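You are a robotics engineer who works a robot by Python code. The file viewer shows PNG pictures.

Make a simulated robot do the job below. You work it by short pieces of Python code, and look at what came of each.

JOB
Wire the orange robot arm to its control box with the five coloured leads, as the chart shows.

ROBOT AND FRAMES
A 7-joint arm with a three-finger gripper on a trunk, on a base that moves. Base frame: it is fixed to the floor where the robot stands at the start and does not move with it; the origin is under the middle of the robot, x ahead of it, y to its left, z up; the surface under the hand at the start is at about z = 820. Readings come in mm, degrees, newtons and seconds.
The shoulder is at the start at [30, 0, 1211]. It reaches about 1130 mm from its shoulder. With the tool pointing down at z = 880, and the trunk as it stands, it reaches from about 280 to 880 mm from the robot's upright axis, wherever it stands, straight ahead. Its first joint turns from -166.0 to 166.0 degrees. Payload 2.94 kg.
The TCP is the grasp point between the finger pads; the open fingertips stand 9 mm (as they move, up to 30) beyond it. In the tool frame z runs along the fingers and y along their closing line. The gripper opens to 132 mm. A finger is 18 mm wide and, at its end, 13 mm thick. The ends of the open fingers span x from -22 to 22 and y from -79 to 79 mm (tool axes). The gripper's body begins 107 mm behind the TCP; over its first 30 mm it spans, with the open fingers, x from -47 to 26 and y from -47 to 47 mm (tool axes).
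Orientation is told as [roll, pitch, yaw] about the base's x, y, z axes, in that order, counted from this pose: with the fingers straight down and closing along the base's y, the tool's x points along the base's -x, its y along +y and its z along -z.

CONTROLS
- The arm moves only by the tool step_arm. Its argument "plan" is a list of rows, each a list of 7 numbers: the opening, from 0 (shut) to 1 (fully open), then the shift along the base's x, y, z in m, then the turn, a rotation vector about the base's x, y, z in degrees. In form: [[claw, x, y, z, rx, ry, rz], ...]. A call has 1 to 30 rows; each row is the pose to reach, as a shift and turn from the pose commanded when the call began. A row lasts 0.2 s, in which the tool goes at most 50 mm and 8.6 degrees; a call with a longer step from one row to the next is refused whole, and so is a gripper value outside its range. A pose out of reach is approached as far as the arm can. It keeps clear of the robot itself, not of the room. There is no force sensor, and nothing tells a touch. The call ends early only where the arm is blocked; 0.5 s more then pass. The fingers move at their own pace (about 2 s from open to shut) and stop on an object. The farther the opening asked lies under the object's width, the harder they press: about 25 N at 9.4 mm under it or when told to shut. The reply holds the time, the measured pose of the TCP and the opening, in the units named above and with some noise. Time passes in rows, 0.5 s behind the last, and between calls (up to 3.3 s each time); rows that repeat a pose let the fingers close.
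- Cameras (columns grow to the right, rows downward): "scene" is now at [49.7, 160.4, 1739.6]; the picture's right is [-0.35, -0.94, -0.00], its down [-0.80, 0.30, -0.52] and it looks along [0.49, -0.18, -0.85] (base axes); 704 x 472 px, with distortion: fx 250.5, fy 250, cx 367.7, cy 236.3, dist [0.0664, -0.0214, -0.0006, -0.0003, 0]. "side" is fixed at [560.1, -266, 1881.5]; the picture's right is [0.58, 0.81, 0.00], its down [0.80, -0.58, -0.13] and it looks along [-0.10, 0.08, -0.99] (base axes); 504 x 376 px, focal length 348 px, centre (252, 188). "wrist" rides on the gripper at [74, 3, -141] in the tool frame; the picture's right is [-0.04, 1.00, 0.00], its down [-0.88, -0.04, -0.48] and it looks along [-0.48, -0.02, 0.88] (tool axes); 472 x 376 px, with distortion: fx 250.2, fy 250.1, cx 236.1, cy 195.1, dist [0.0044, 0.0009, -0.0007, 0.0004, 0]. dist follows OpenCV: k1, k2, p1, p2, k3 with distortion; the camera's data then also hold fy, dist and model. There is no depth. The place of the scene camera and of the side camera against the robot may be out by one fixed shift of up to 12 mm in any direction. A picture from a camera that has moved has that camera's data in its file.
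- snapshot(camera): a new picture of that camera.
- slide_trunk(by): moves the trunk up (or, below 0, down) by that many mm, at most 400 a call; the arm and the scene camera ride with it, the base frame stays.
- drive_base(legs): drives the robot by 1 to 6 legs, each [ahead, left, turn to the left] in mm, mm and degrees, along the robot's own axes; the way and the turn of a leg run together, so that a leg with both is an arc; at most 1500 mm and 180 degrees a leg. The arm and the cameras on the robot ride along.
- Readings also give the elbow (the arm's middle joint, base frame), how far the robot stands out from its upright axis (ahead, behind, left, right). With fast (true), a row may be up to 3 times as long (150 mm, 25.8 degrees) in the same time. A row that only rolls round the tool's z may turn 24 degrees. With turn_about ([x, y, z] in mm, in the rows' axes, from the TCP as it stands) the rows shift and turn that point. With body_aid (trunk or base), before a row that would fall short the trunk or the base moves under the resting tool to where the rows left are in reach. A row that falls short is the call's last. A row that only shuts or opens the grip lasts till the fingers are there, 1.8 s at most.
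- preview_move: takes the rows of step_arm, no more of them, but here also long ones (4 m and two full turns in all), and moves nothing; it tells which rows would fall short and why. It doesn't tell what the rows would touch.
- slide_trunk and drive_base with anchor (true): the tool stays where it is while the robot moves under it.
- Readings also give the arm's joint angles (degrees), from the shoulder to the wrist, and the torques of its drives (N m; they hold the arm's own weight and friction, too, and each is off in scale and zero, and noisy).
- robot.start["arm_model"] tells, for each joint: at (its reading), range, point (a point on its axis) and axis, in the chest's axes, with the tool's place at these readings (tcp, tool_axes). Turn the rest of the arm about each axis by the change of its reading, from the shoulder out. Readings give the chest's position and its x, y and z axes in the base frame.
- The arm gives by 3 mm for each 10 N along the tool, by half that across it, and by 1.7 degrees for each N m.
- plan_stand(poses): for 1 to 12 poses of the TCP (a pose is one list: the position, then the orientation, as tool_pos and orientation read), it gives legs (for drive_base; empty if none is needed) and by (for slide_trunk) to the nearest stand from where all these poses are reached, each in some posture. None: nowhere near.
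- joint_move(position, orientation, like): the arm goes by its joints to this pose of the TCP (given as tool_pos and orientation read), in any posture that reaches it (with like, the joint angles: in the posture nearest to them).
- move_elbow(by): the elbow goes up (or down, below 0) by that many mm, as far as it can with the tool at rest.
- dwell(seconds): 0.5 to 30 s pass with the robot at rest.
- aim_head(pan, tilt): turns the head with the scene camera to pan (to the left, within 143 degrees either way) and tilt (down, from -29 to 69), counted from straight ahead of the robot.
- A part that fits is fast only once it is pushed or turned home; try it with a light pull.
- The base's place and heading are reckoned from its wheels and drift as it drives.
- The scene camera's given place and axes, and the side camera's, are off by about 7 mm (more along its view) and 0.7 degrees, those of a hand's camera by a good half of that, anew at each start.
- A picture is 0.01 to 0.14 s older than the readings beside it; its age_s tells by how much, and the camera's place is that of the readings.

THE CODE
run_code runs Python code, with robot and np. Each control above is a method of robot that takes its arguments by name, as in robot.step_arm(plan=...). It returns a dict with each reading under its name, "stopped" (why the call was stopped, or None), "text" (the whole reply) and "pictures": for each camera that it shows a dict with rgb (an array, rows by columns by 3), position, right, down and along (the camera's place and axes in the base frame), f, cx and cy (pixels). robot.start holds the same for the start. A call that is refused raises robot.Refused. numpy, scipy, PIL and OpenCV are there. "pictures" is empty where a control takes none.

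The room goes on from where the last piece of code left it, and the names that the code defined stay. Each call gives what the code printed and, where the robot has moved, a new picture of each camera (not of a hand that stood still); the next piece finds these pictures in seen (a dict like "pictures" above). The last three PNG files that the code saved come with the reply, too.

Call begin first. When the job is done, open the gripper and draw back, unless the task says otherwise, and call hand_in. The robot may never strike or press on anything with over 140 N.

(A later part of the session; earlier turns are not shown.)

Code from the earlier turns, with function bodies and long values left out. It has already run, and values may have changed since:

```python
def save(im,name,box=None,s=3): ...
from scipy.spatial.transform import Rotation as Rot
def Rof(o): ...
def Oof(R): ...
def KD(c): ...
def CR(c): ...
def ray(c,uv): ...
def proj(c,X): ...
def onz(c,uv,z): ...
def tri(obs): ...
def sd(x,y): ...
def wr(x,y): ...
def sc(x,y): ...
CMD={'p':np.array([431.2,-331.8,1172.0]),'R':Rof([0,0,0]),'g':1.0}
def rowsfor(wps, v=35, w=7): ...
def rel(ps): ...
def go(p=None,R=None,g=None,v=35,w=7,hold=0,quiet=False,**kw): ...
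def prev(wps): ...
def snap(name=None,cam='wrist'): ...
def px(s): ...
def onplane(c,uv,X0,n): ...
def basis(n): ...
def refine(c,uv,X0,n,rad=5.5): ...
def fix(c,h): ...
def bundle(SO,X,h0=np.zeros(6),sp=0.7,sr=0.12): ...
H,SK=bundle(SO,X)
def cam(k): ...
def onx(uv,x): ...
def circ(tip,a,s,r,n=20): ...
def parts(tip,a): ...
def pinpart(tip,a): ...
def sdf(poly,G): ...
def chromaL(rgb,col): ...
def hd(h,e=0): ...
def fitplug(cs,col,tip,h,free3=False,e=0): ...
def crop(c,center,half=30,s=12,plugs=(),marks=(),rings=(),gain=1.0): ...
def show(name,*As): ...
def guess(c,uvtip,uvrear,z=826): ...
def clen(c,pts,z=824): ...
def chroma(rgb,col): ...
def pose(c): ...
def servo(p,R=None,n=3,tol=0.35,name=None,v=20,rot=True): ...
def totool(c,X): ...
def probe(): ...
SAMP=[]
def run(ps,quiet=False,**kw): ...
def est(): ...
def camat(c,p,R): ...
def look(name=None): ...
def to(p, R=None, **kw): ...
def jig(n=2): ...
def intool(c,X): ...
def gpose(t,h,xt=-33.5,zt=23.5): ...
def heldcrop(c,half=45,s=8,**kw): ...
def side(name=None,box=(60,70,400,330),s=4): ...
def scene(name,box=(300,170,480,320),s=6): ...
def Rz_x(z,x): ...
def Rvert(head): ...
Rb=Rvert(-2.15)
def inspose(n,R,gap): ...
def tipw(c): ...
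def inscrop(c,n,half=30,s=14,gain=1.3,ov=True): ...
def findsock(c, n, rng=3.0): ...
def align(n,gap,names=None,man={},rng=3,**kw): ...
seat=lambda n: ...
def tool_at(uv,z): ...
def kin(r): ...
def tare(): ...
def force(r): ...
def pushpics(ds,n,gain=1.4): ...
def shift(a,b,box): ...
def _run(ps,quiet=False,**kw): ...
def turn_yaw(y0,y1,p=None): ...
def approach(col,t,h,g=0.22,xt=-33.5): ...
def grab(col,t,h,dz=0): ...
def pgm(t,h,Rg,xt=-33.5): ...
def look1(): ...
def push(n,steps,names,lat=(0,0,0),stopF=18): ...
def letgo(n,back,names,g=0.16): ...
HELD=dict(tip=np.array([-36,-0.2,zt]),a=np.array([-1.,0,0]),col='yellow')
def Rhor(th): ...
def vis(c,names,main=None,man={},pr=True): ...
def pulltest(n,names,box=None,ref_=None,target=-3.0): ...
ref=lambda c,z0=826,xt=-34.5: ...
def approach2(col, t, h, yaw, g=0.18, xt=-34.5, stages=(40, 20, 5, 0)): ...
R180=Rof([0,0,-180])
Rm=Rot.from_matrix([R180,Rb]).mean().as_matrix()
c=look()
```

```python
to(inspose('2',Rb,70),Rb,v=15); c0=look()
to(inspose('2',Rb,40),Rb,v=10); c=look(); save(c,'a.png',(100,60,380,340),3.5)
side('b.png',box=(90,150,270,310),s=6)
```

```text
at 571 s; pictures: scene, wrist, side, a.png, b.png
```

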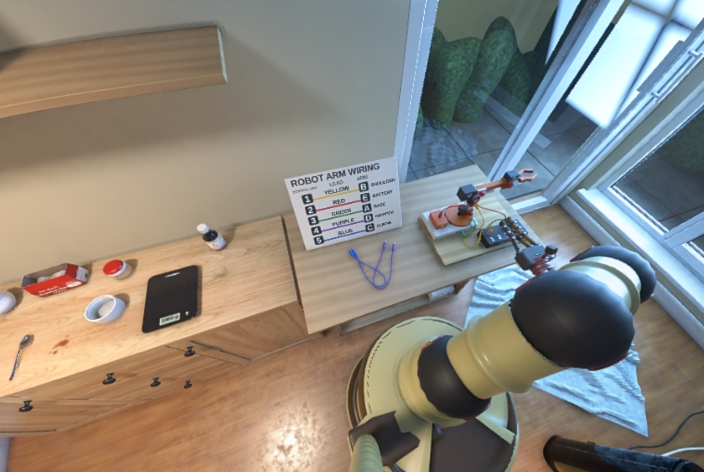

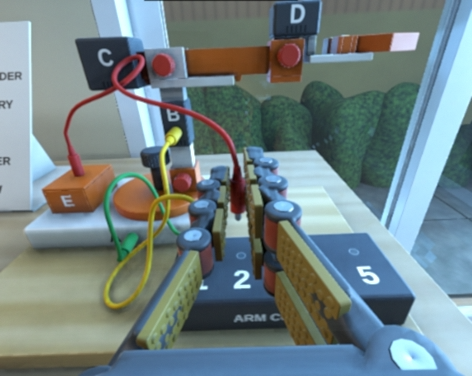

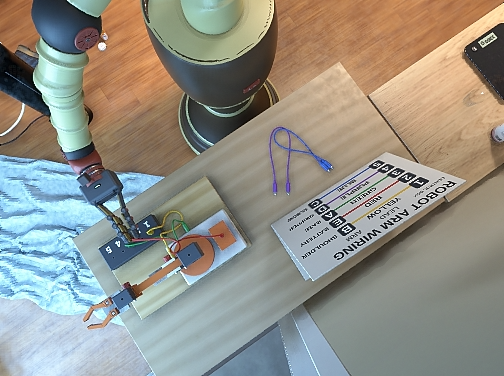

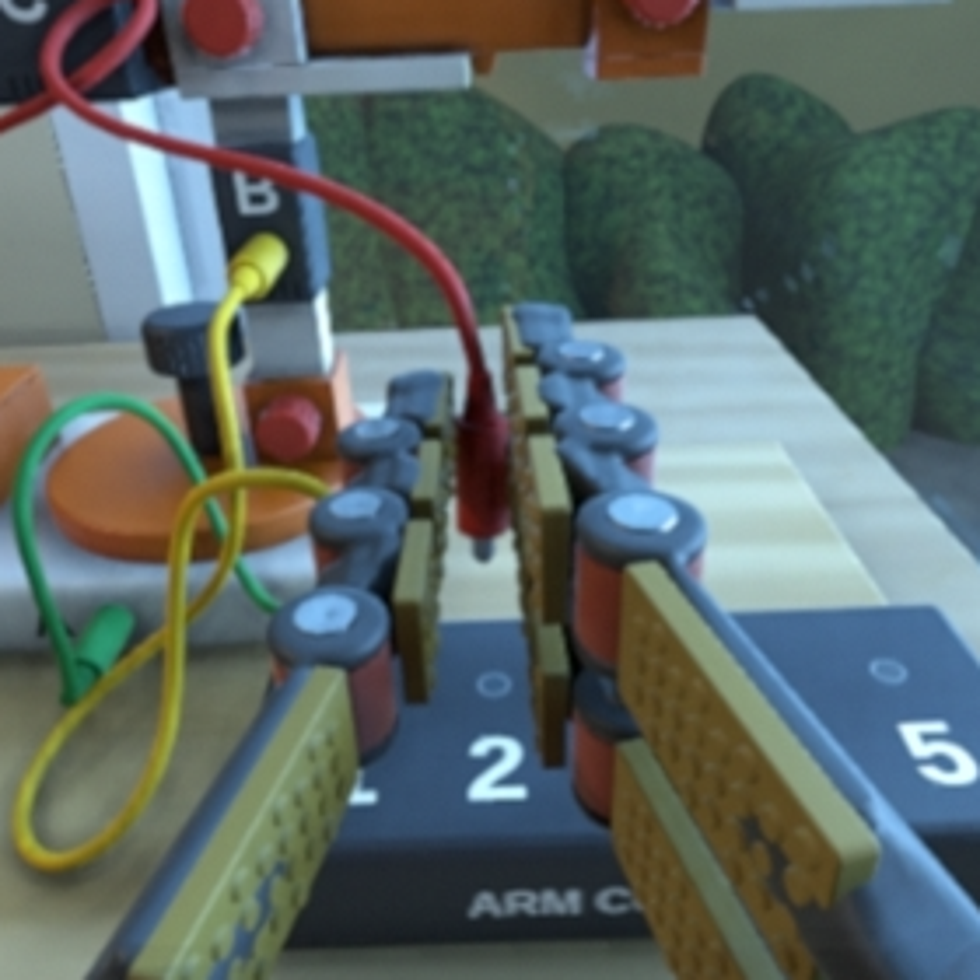

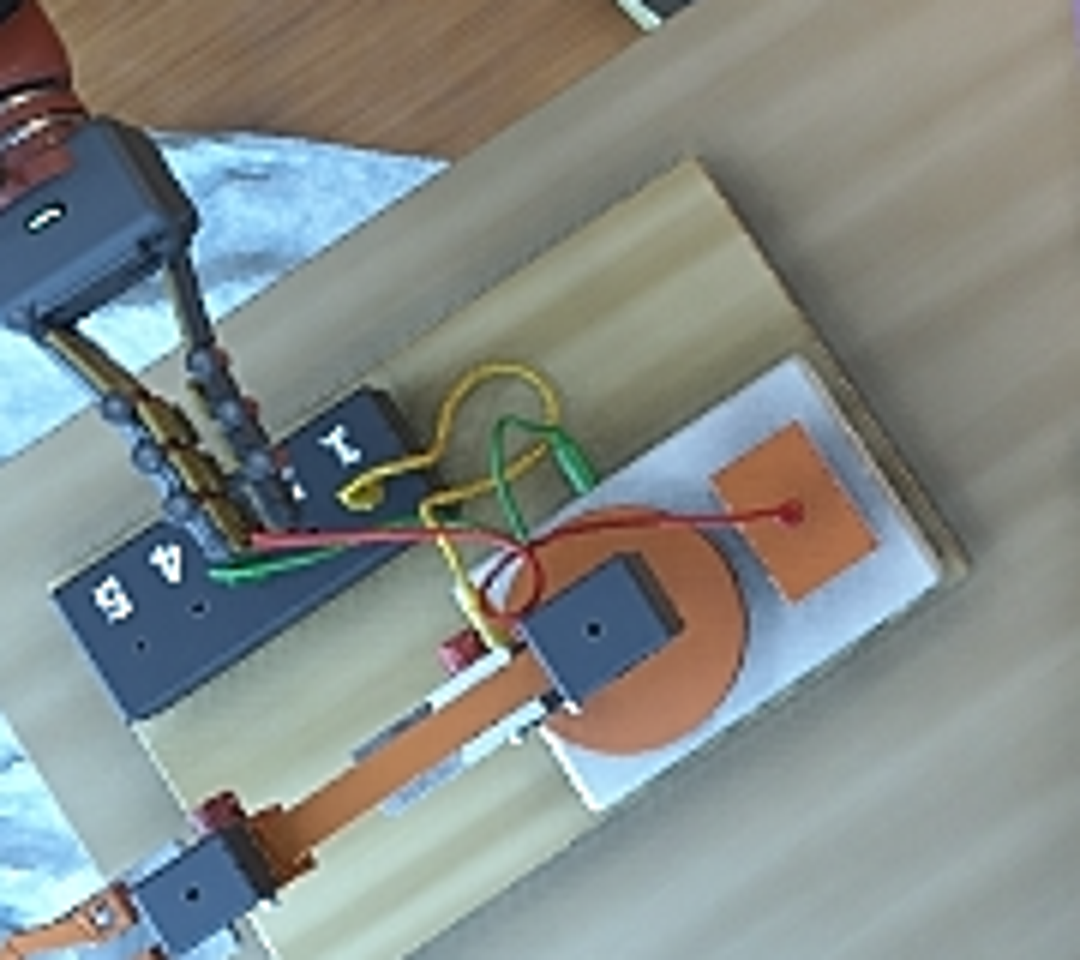

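```python
to(inspose('2',Rb,20),Rb,v=8); c=look()
d=align('2',10,['2','5']); c=look(); d=vis(c,['2','5'],'2'); print(tipw(d)-SK['2'])
show('a.png',inscrop(d,'2',half=24,s=16),inscrop(d,'2',half=24,s=16,ov=False,gain=1.6))
side('b.png',box=(90,150,270,310),s=6)
```

```text
sock 2 [237.9  239.36] pred [238.38 240.57] q 0.93
  sock 5 [355.51 235.23] pred [356.04 236.47] q 0.92
  corr [-0.56 -0.31 -0.74 -0.    0.04 -0.01]
tip-sock [-0.49 -0.66 19.86] move [ 0.49  0.66 -9.86]
  sock 2 [238.52 229.18] pred [238.41 230.76] q 0.92
  sock 5 [359.58 224.75] pred [359.58 226.53] q 0.87
  corr [-0.71  0.15 -0.95  0.03  0.04 -0.02]
[0.21 0.18 9.07]
at 573 s; pictures: scene, wrist, side, a.png, b.png
```

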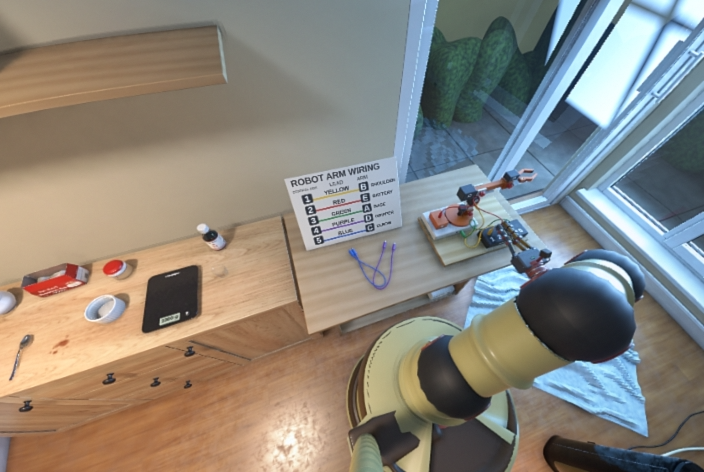

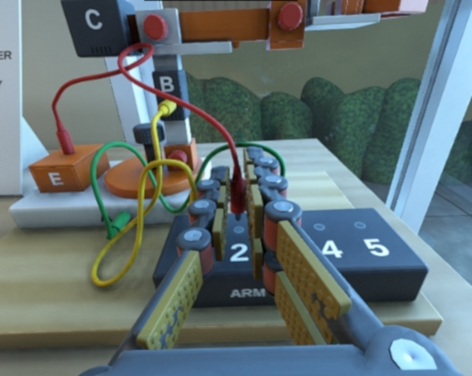

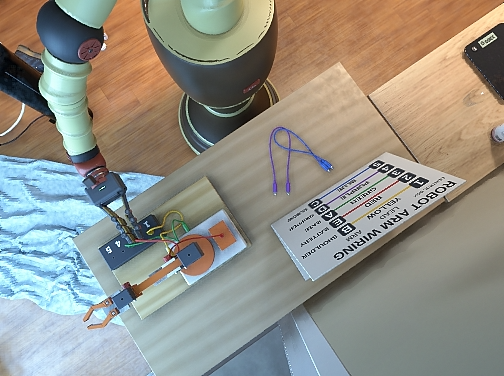

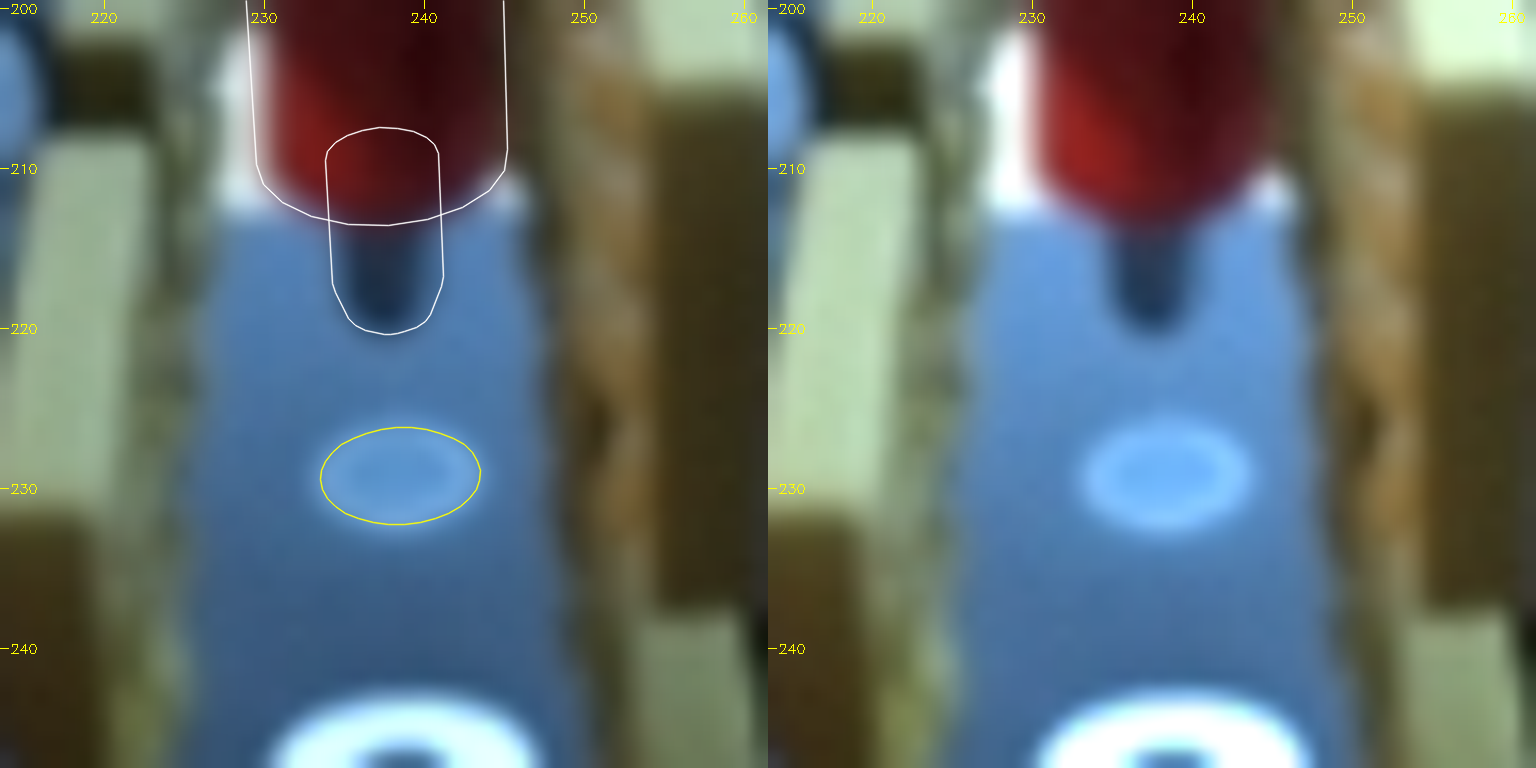

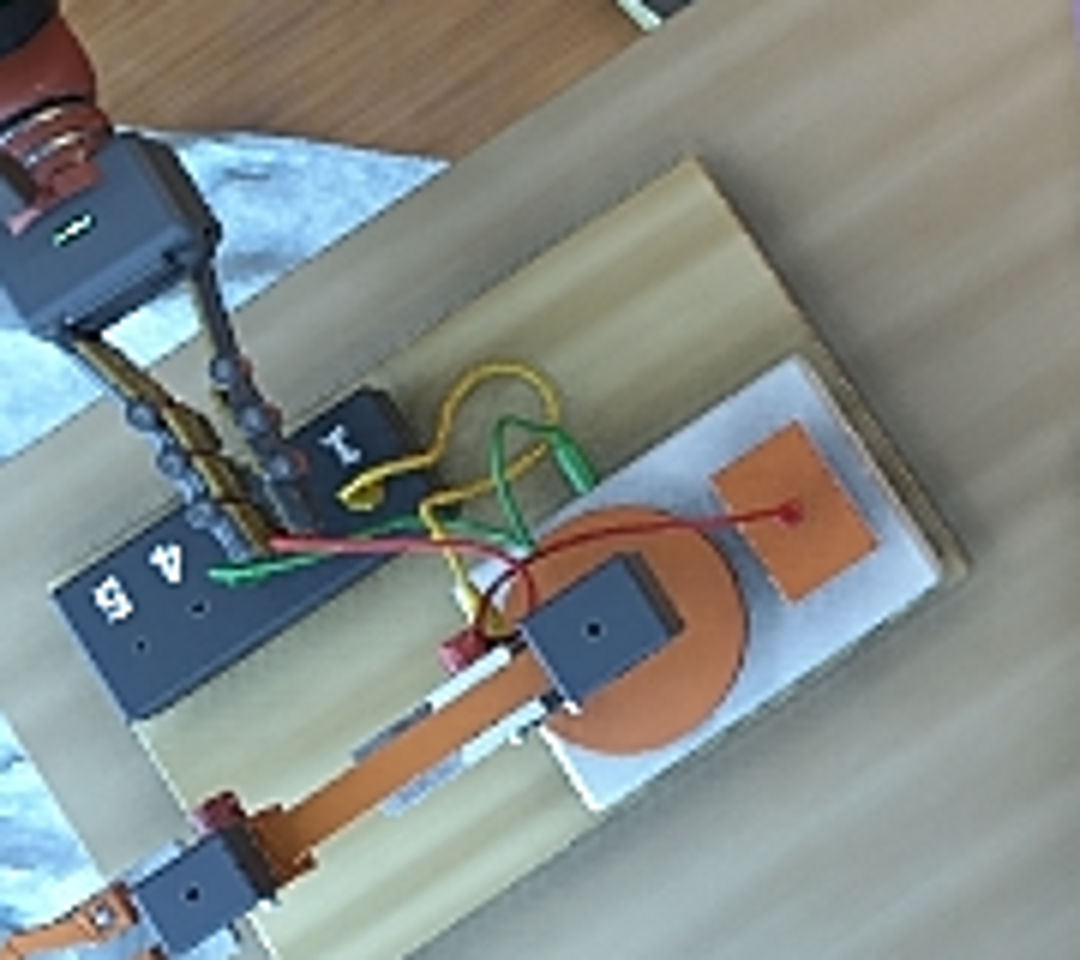

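```python
LM=['4','5']
HELD['tip']=HELD['tip']+[0,-0.05,-0.1]
d=align('2',5,['2']+LM); tare(); c=look(); d=vis(c,['2']+LM,'2'); e=tipw(d)-SK['2']; print(e); d2=vis(c,LM,pr=False); print('LM only',tipw(d2)-SK['2'])
ds=push('2',[3,2.5,2.5],LM,lat=[-e[0],-e[1],0],stopF=9)
pushpics(ds,'2',1.5)
```

```text
sock 2 [238.53 229.17] pred [238.41 230.76] q 0.92
  sock 4 [318.85 226.43] pred [318.85 227.83] q 0.93
  sock 5 [359.6  224.75] pred [359.58 226.53] q 0.86
  corr [-0.72  0.16 -0.94  0.02  0.04 -0.01]
tip-sock [0.1  0.24 9.08] move [-0.1  -0.24 -4.08]
  sock 2 [237.51 224.94] pred [237.63 226.54] q 0.90
  sock 4 [318.85 222.24] pred [318.85 223.56] q 0.92
  sock 5 [360.02 220.58] pred [359.98 222.25] q 0.87
  corr [-0.53 -0.02 -1.07  0.    0.04  0.01]
[ 0.18 -0.4   4.86]
LM only [ 0.22 -0.29  5.18]
step 3.0 depth -1.10 lat [ 0.46 -0.76  0.  ] Fax 0.5 F [-0.17  0.01 -0.48] gap 11.3
step 2.5 depth 0.51 lat [-0.12 -0.39  0.  ] Fax 2.1 F [ 0.91  0.21 -2.13] gap 11.3
step 2.5 depth 1.49 lat [-0.12 -0.34  0.  ] Fax 3.9 F [ 0.86  0.23 -3.89] gap 11.3
at 577 s; pictures: scene, wrist, side, a.png
```

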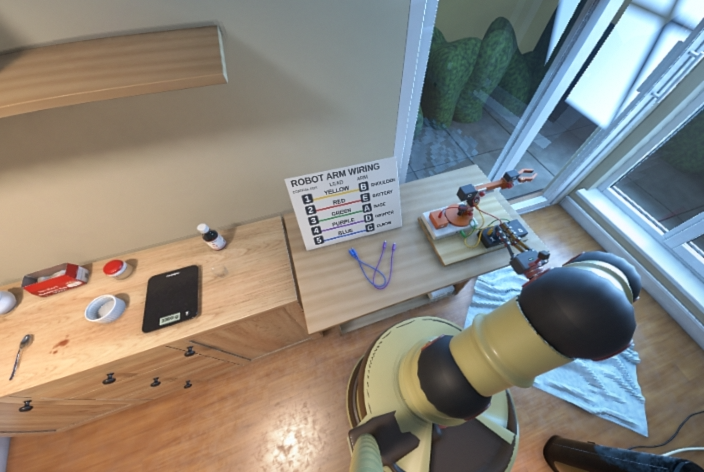

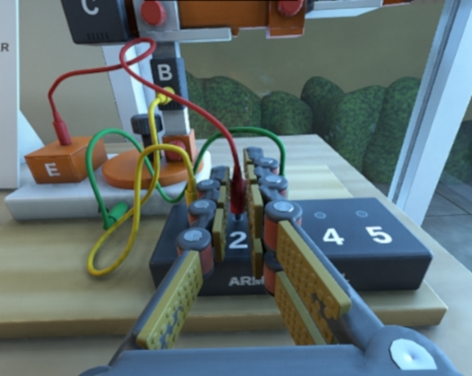

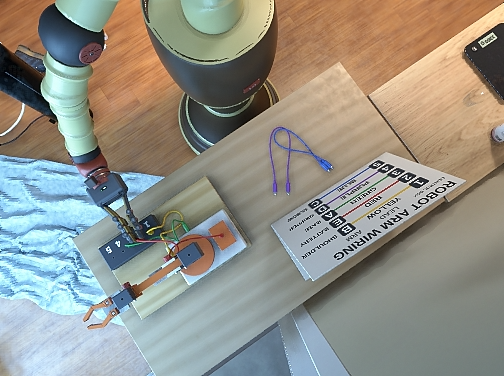

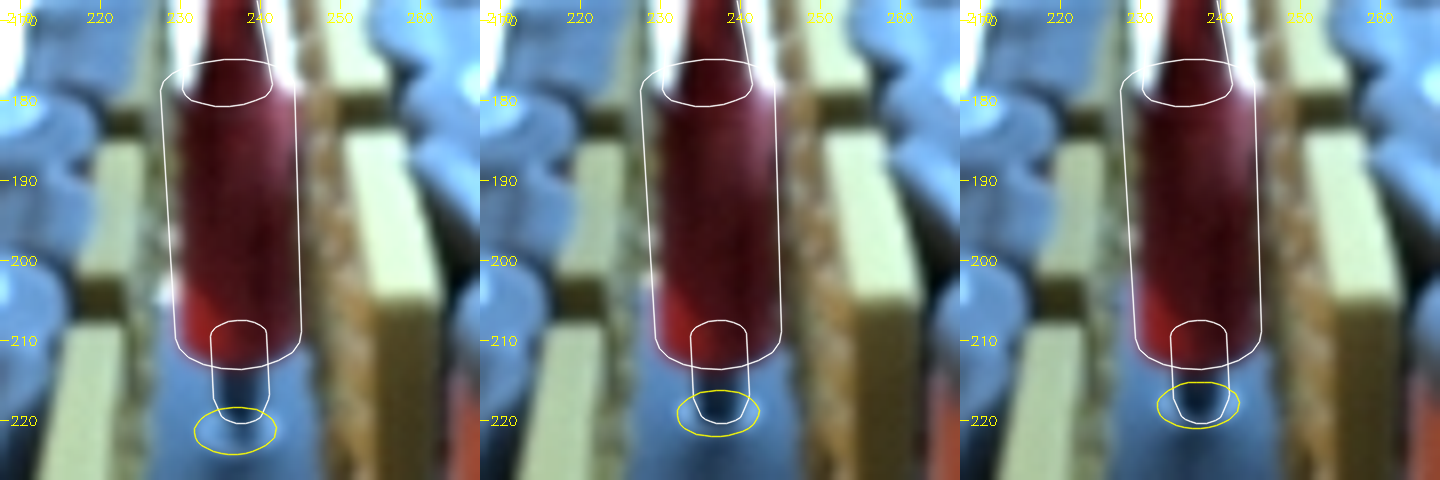

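```python
ds=push('2',[2.5,2.5,2.5,2,1.5,1.5,1.2,1.2,1.2,1.0],LM,lat=[0,0.2,0],stopF=15.5)
pushpics(ds[-3:],'2',1.5)
```

```text
step 2.5 depth 3.50 lat [ 0.04 -0.45  0.  ] Fax 6.8 F [-0.09  0.01 -6.82] gap 11.3
step 2.5 depth 4.42 lat [-0.14 -0.33  0.  ] Fax 10.6 F [  0.23  -0.94 -10.56] gap 11.3
step 2.5 depth 8.23 lat [-0.21 -0.28  0.  ] Fax 8.8 F [ 1.1   0.8  -8.82] gap 11.3
step 2.0 depth 8.20 lat [-0.26 -0.23  0.  ] Fax 13.1 F [  0.16  -0.77 -13.09] gap 11.3
step 1.5 depth 8.12 lat [-0.54 -0.19  0.  ] Fax 16.1 F [  1.68  -2.57 -16.09] gap 11.3
force limit
at 582 s; pictures: scene, wrist, side, a.png
```

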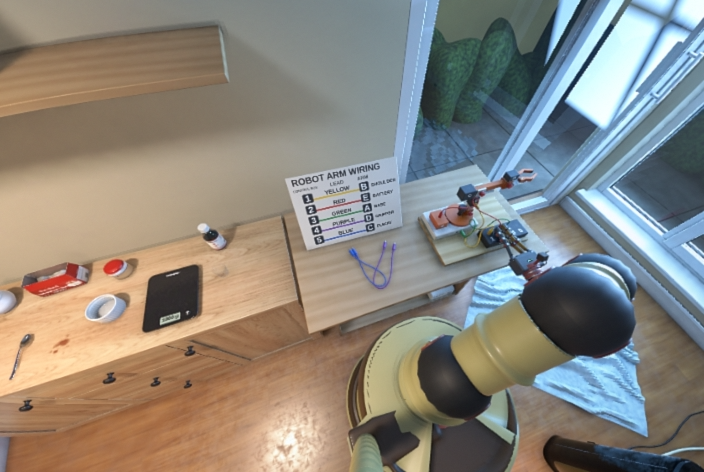

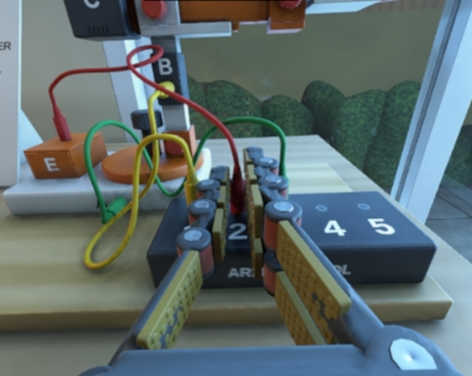

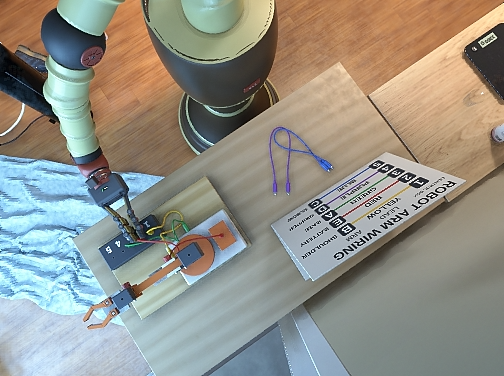

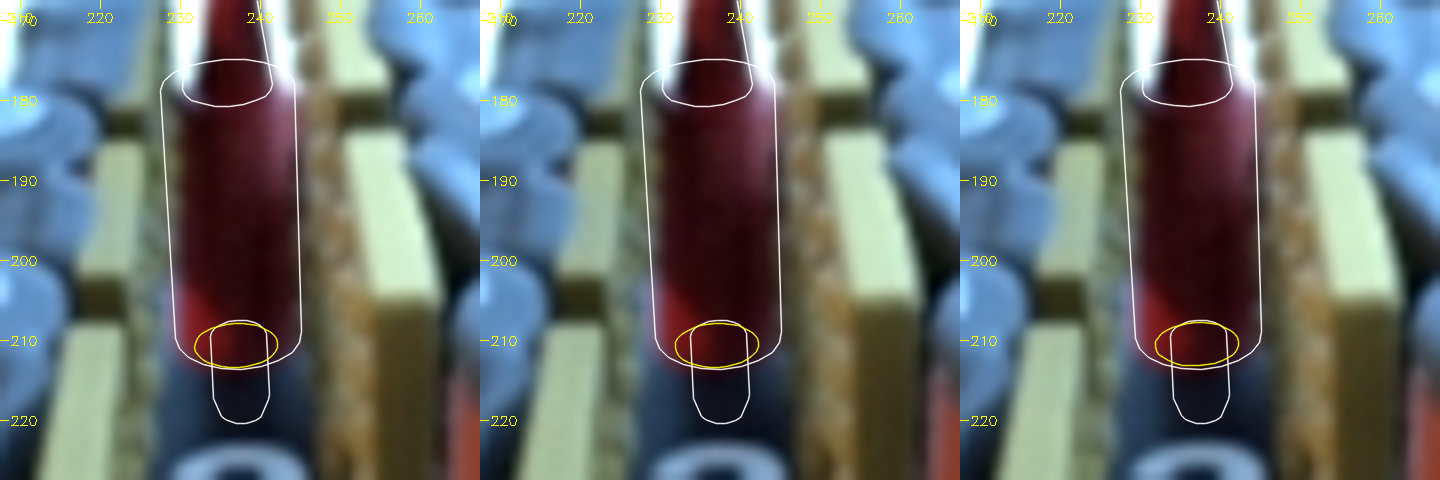

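```python
pulltest('2',LM,box=(310,200,400,245),ref_=ds[-1])
d=letgo('2',35,LM); side('b.png',box=(90,150,270,310),s=6)
```

```text
step -3.5 depth 7.95 lat [-0.81 -0.02  0.  ] Fax 9.4 F [ 1.58 -0.17 -9.45] gap 11.3
   pic [-0.04  0.12]
step -1.5 depth 7.93 lat [-0.75  0.02  0.  ] Fax 6.7 F [ 0.76  0.15 -6.68] gap 11.3
   pic [-0.02  0.19]
step -1.0 depth 8.17 lat [-0.39 -0.15  0.  ] Fax 4.5 F [-0.64 -0.66 -4.5 ] gap 11.3
   pic [0.02 0.17]
step -1.0 depth 8.10 lat [-0.35 -0.2   0.  ] Fax 1.4 F [-0.69  0.94 -1.37] gap 11.3
   pic [-0.01  0.23]
step -0.8 depth 7.86 lat [-0.9 -0.   0. ] Fax -3.5 F [-0.23  1.93  3.5 ] gap 11.3
   pic [0.03 0.45]
step 1.2 depth 7.82 lat [-0.84  0.05  0.  ] Fax -0.9 F [0.68 1.67 0.93] gap 11.3
at 590 s; pictures: scene, wrist, side, a.png, b.png
```

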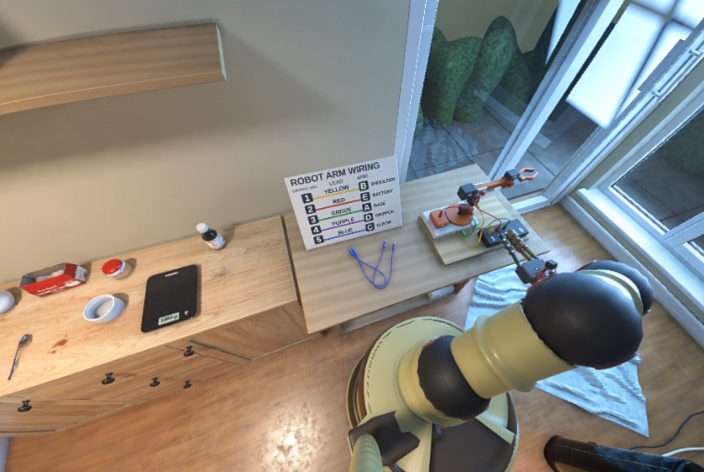

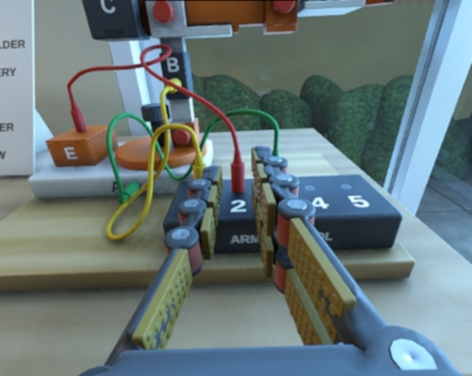

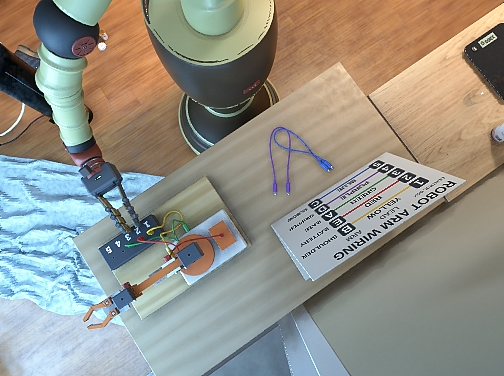

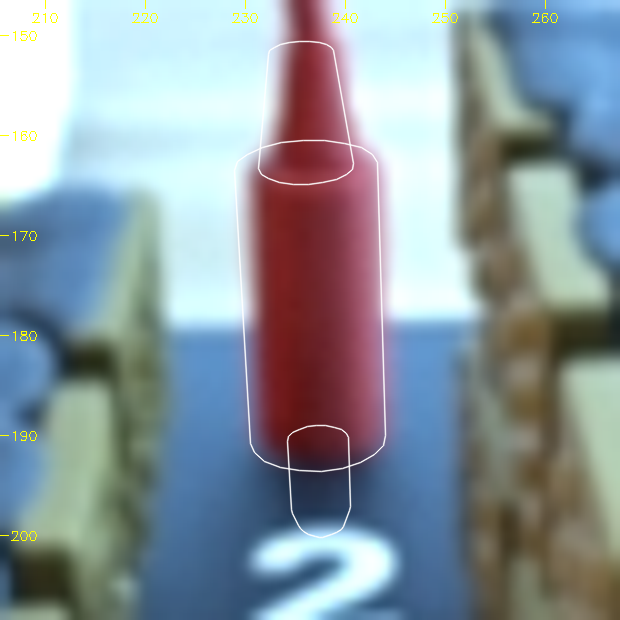

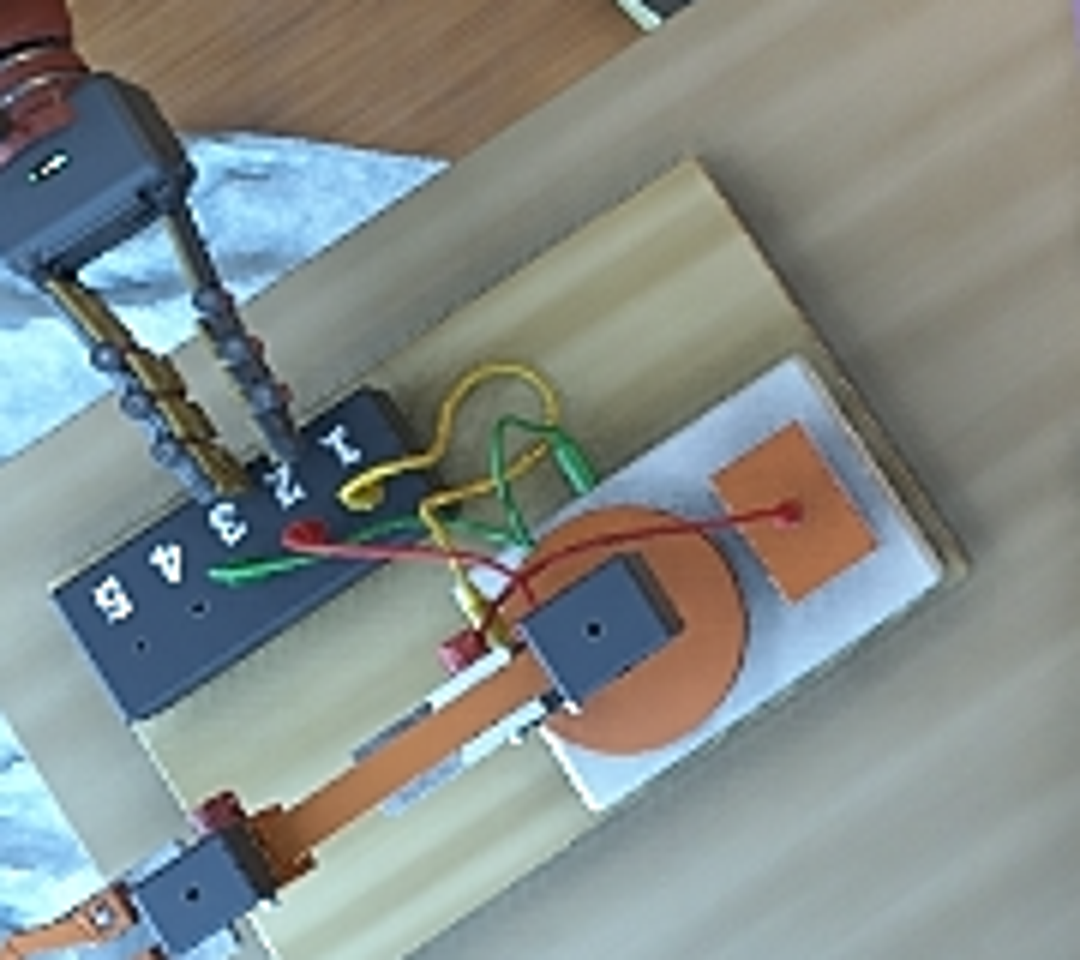

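```python
go(CMD['p']+[-30,0,0],v=10,quiet=True); go(g=0.9,hold=2,quiet=True); go(CMD['p']+[0,-10,-15],hold=2,quiet=True); c=look()
d=vis(c,LM)
show('a.png',crop(d,proj(d,SK['2']+[0,-10,15]),half=60,s=9,plugs=[seat('1'),seat('2'),seat('3')],gain=1.1))
show('b.png',crop(d,proj(d,SK['2']+[0,-10,15]),half=60,s=9,gain=1.1))
```

```text
sock 4 [293.26 161.79] pred [292.57 163.41] q 0.91
  sock 5 [323.65 160.12] pred [326.   162.18] q 0.57
  corr [-0.94 -0.35 -0.98  0.05  0.08 -0.1 ]
at 594 s; pictures: scene, wrist, side, a.png, b.png
```

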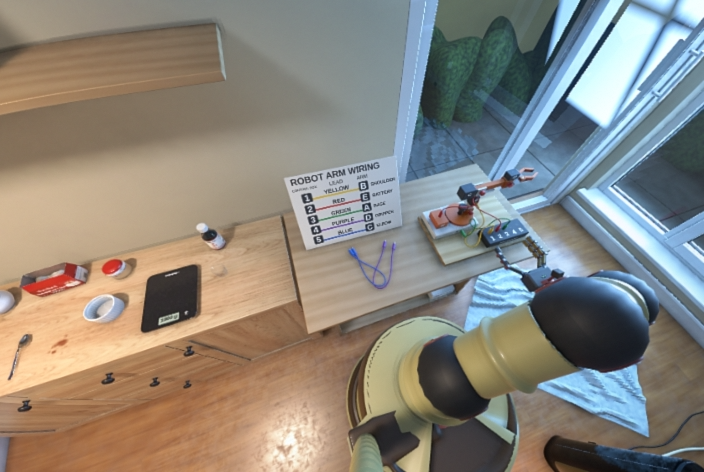

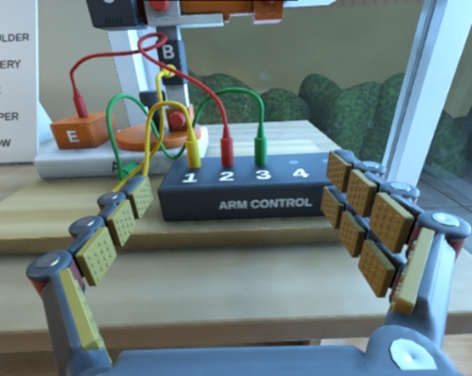

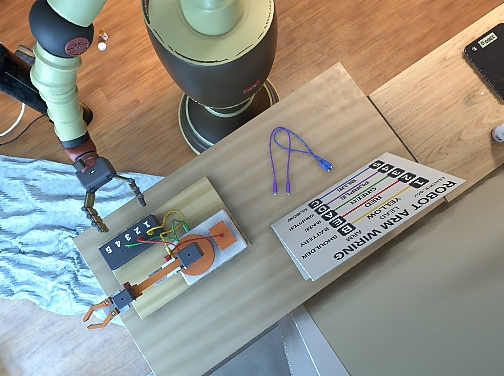

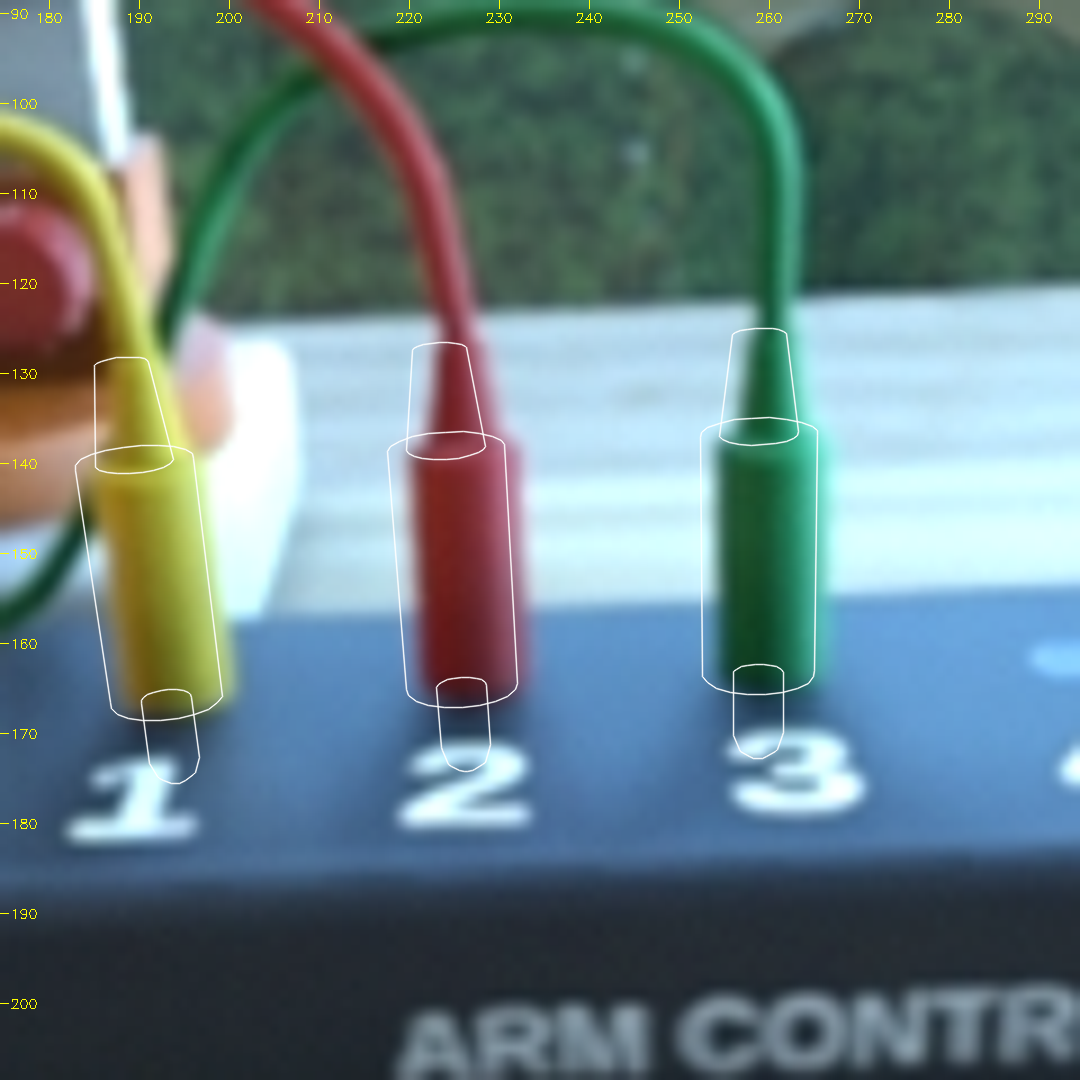

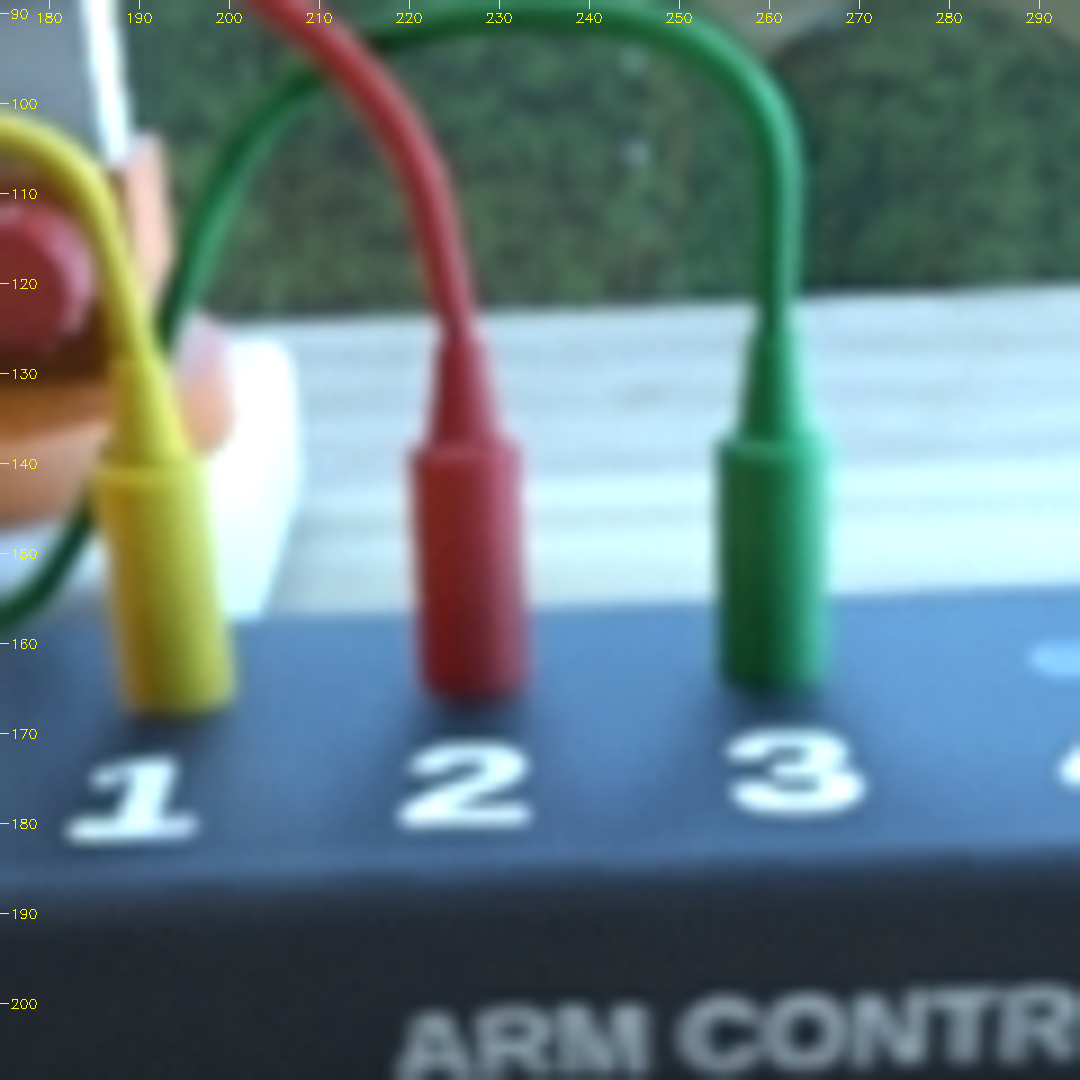

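```python
go(g=0.3,quiet=True)
go([300,-520,1080],Rb,quiet=True)
R90=Rof([0,0,-90])
r=prev([([330,-330,1080],R90),([440,-100,1000],Rof([0,0,-30])),([490,10,930],Rof([0,0,0]))])
go([330,-330,1080],R90,quiet=True); go([440,-100,1000],Rof([0,0,-30]),quiet=True); r=go([470,0,940],Rof([0,0,0]),hold=2)
SAMP.clear(); c=look(); save(c,'a.png',None,2.5); side('b.png',box=(230,90,380,220),s=7)
```

```text
would fall short: row 3 (row 3: the arm would meet the robot's body; short by 76.0 mm and 183.0 degrees; another posture of the arm reaches the last pose; with body_aid the robot looks for a place from which the rows are in reach)
t 605.6 pos [468.7, 0.9, 941.5] gap 39.5 err [-1.3  0.9  1.5] [ 0.1  0.1 -0.1] J [0.1, -18.6, 77.9, 81.4, 0.2, 39.2, -0.2]
at 606 s; pictures: scene, wrist, side, a.png, b.png
```

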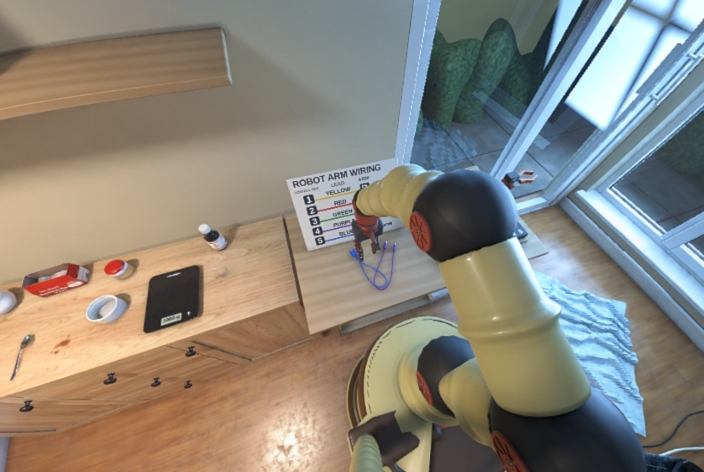

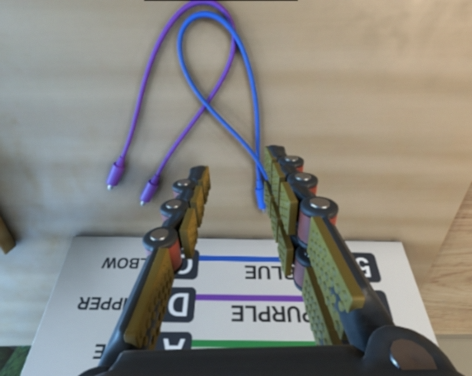

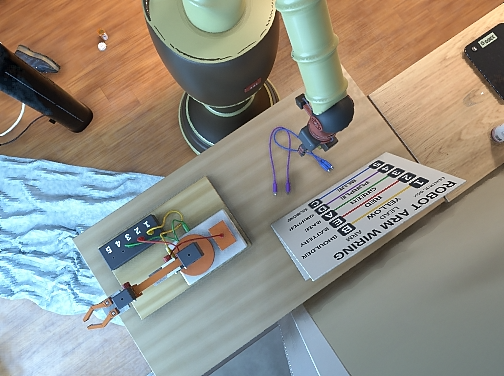

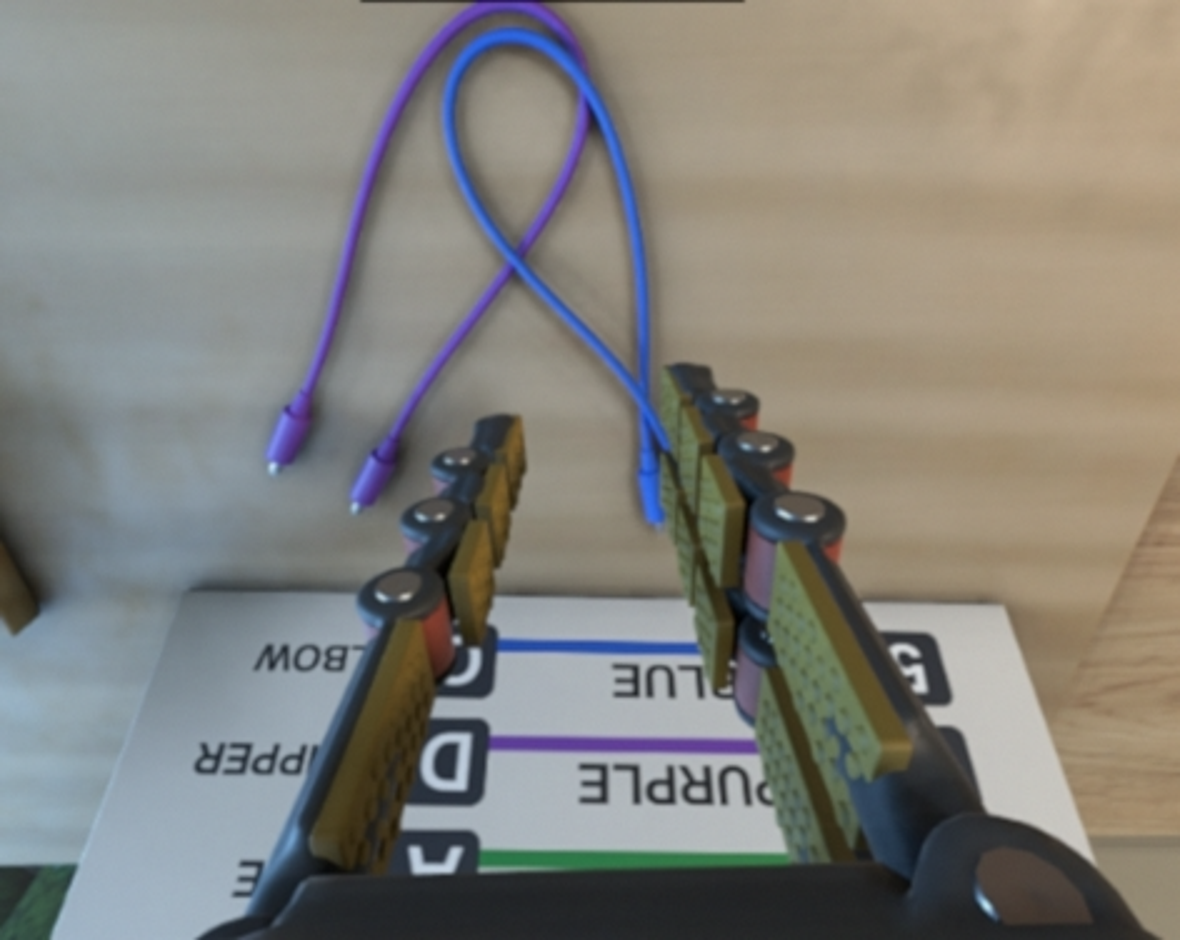

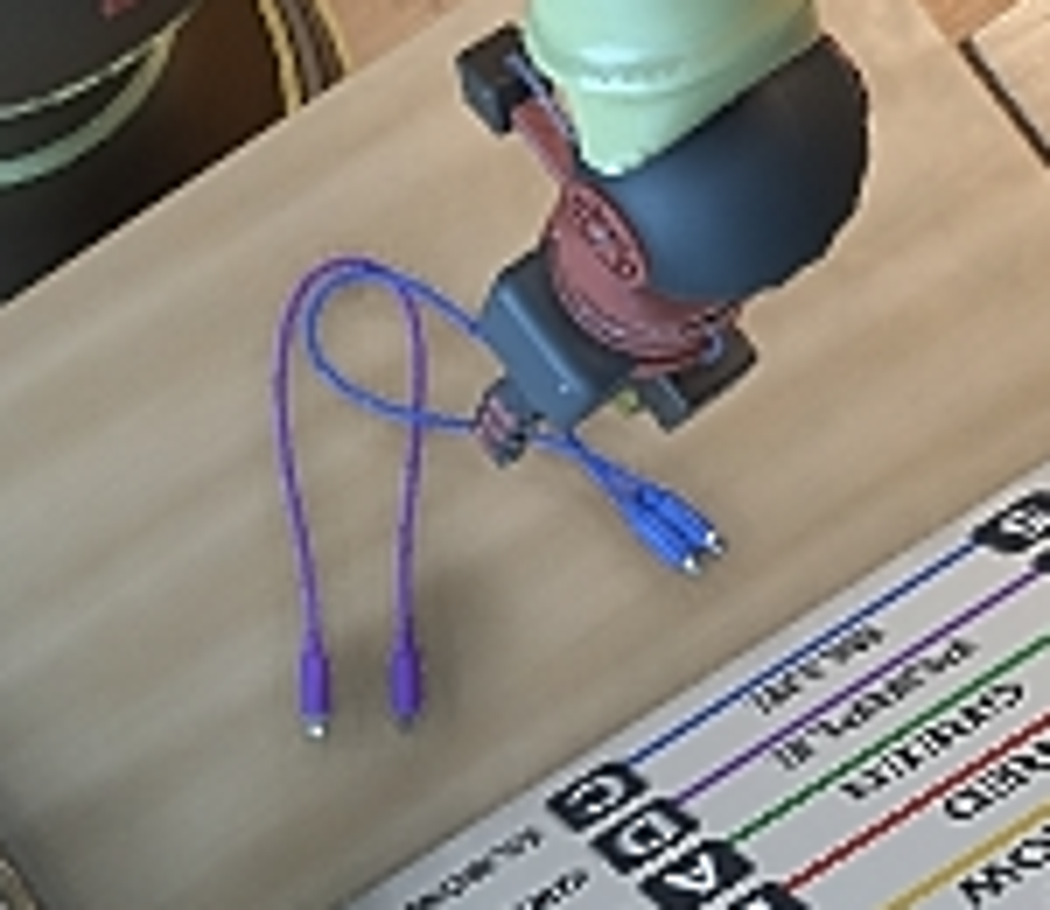

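```python
r=go([500,30,900],Rof([0,0,10]),g=0.5,hold=2); c=look(); save(c,'a.png',(110,0,350,260),4)
r=go([440,0,900],Rof([0,0,10]),hold=2); c2=look(); save(c2,'b.png',(110,0,350,290),4)
```

```text
t 606.9 pos [499.6, 29.2, 900.9] gap 65.4 err [-0.4 -0.8  0.9] [ 0.05  0.31 -0.1 ] J [-3.5, -10.0, 77.9, 74.8, 0.2, 37.5, -6.5]
t 608.0 pos [440.7, 0.5, 897.7] gap 65.4 err [ 0.7  0.5 -2.3] [ 0.06  0.21 -0.1 ] J [0.1, -18.7, 80.1, 85.0, 0.2, 33.6, -10.2]
at 608 s; pictures: scene, wrist, side, a.png, b.png
```

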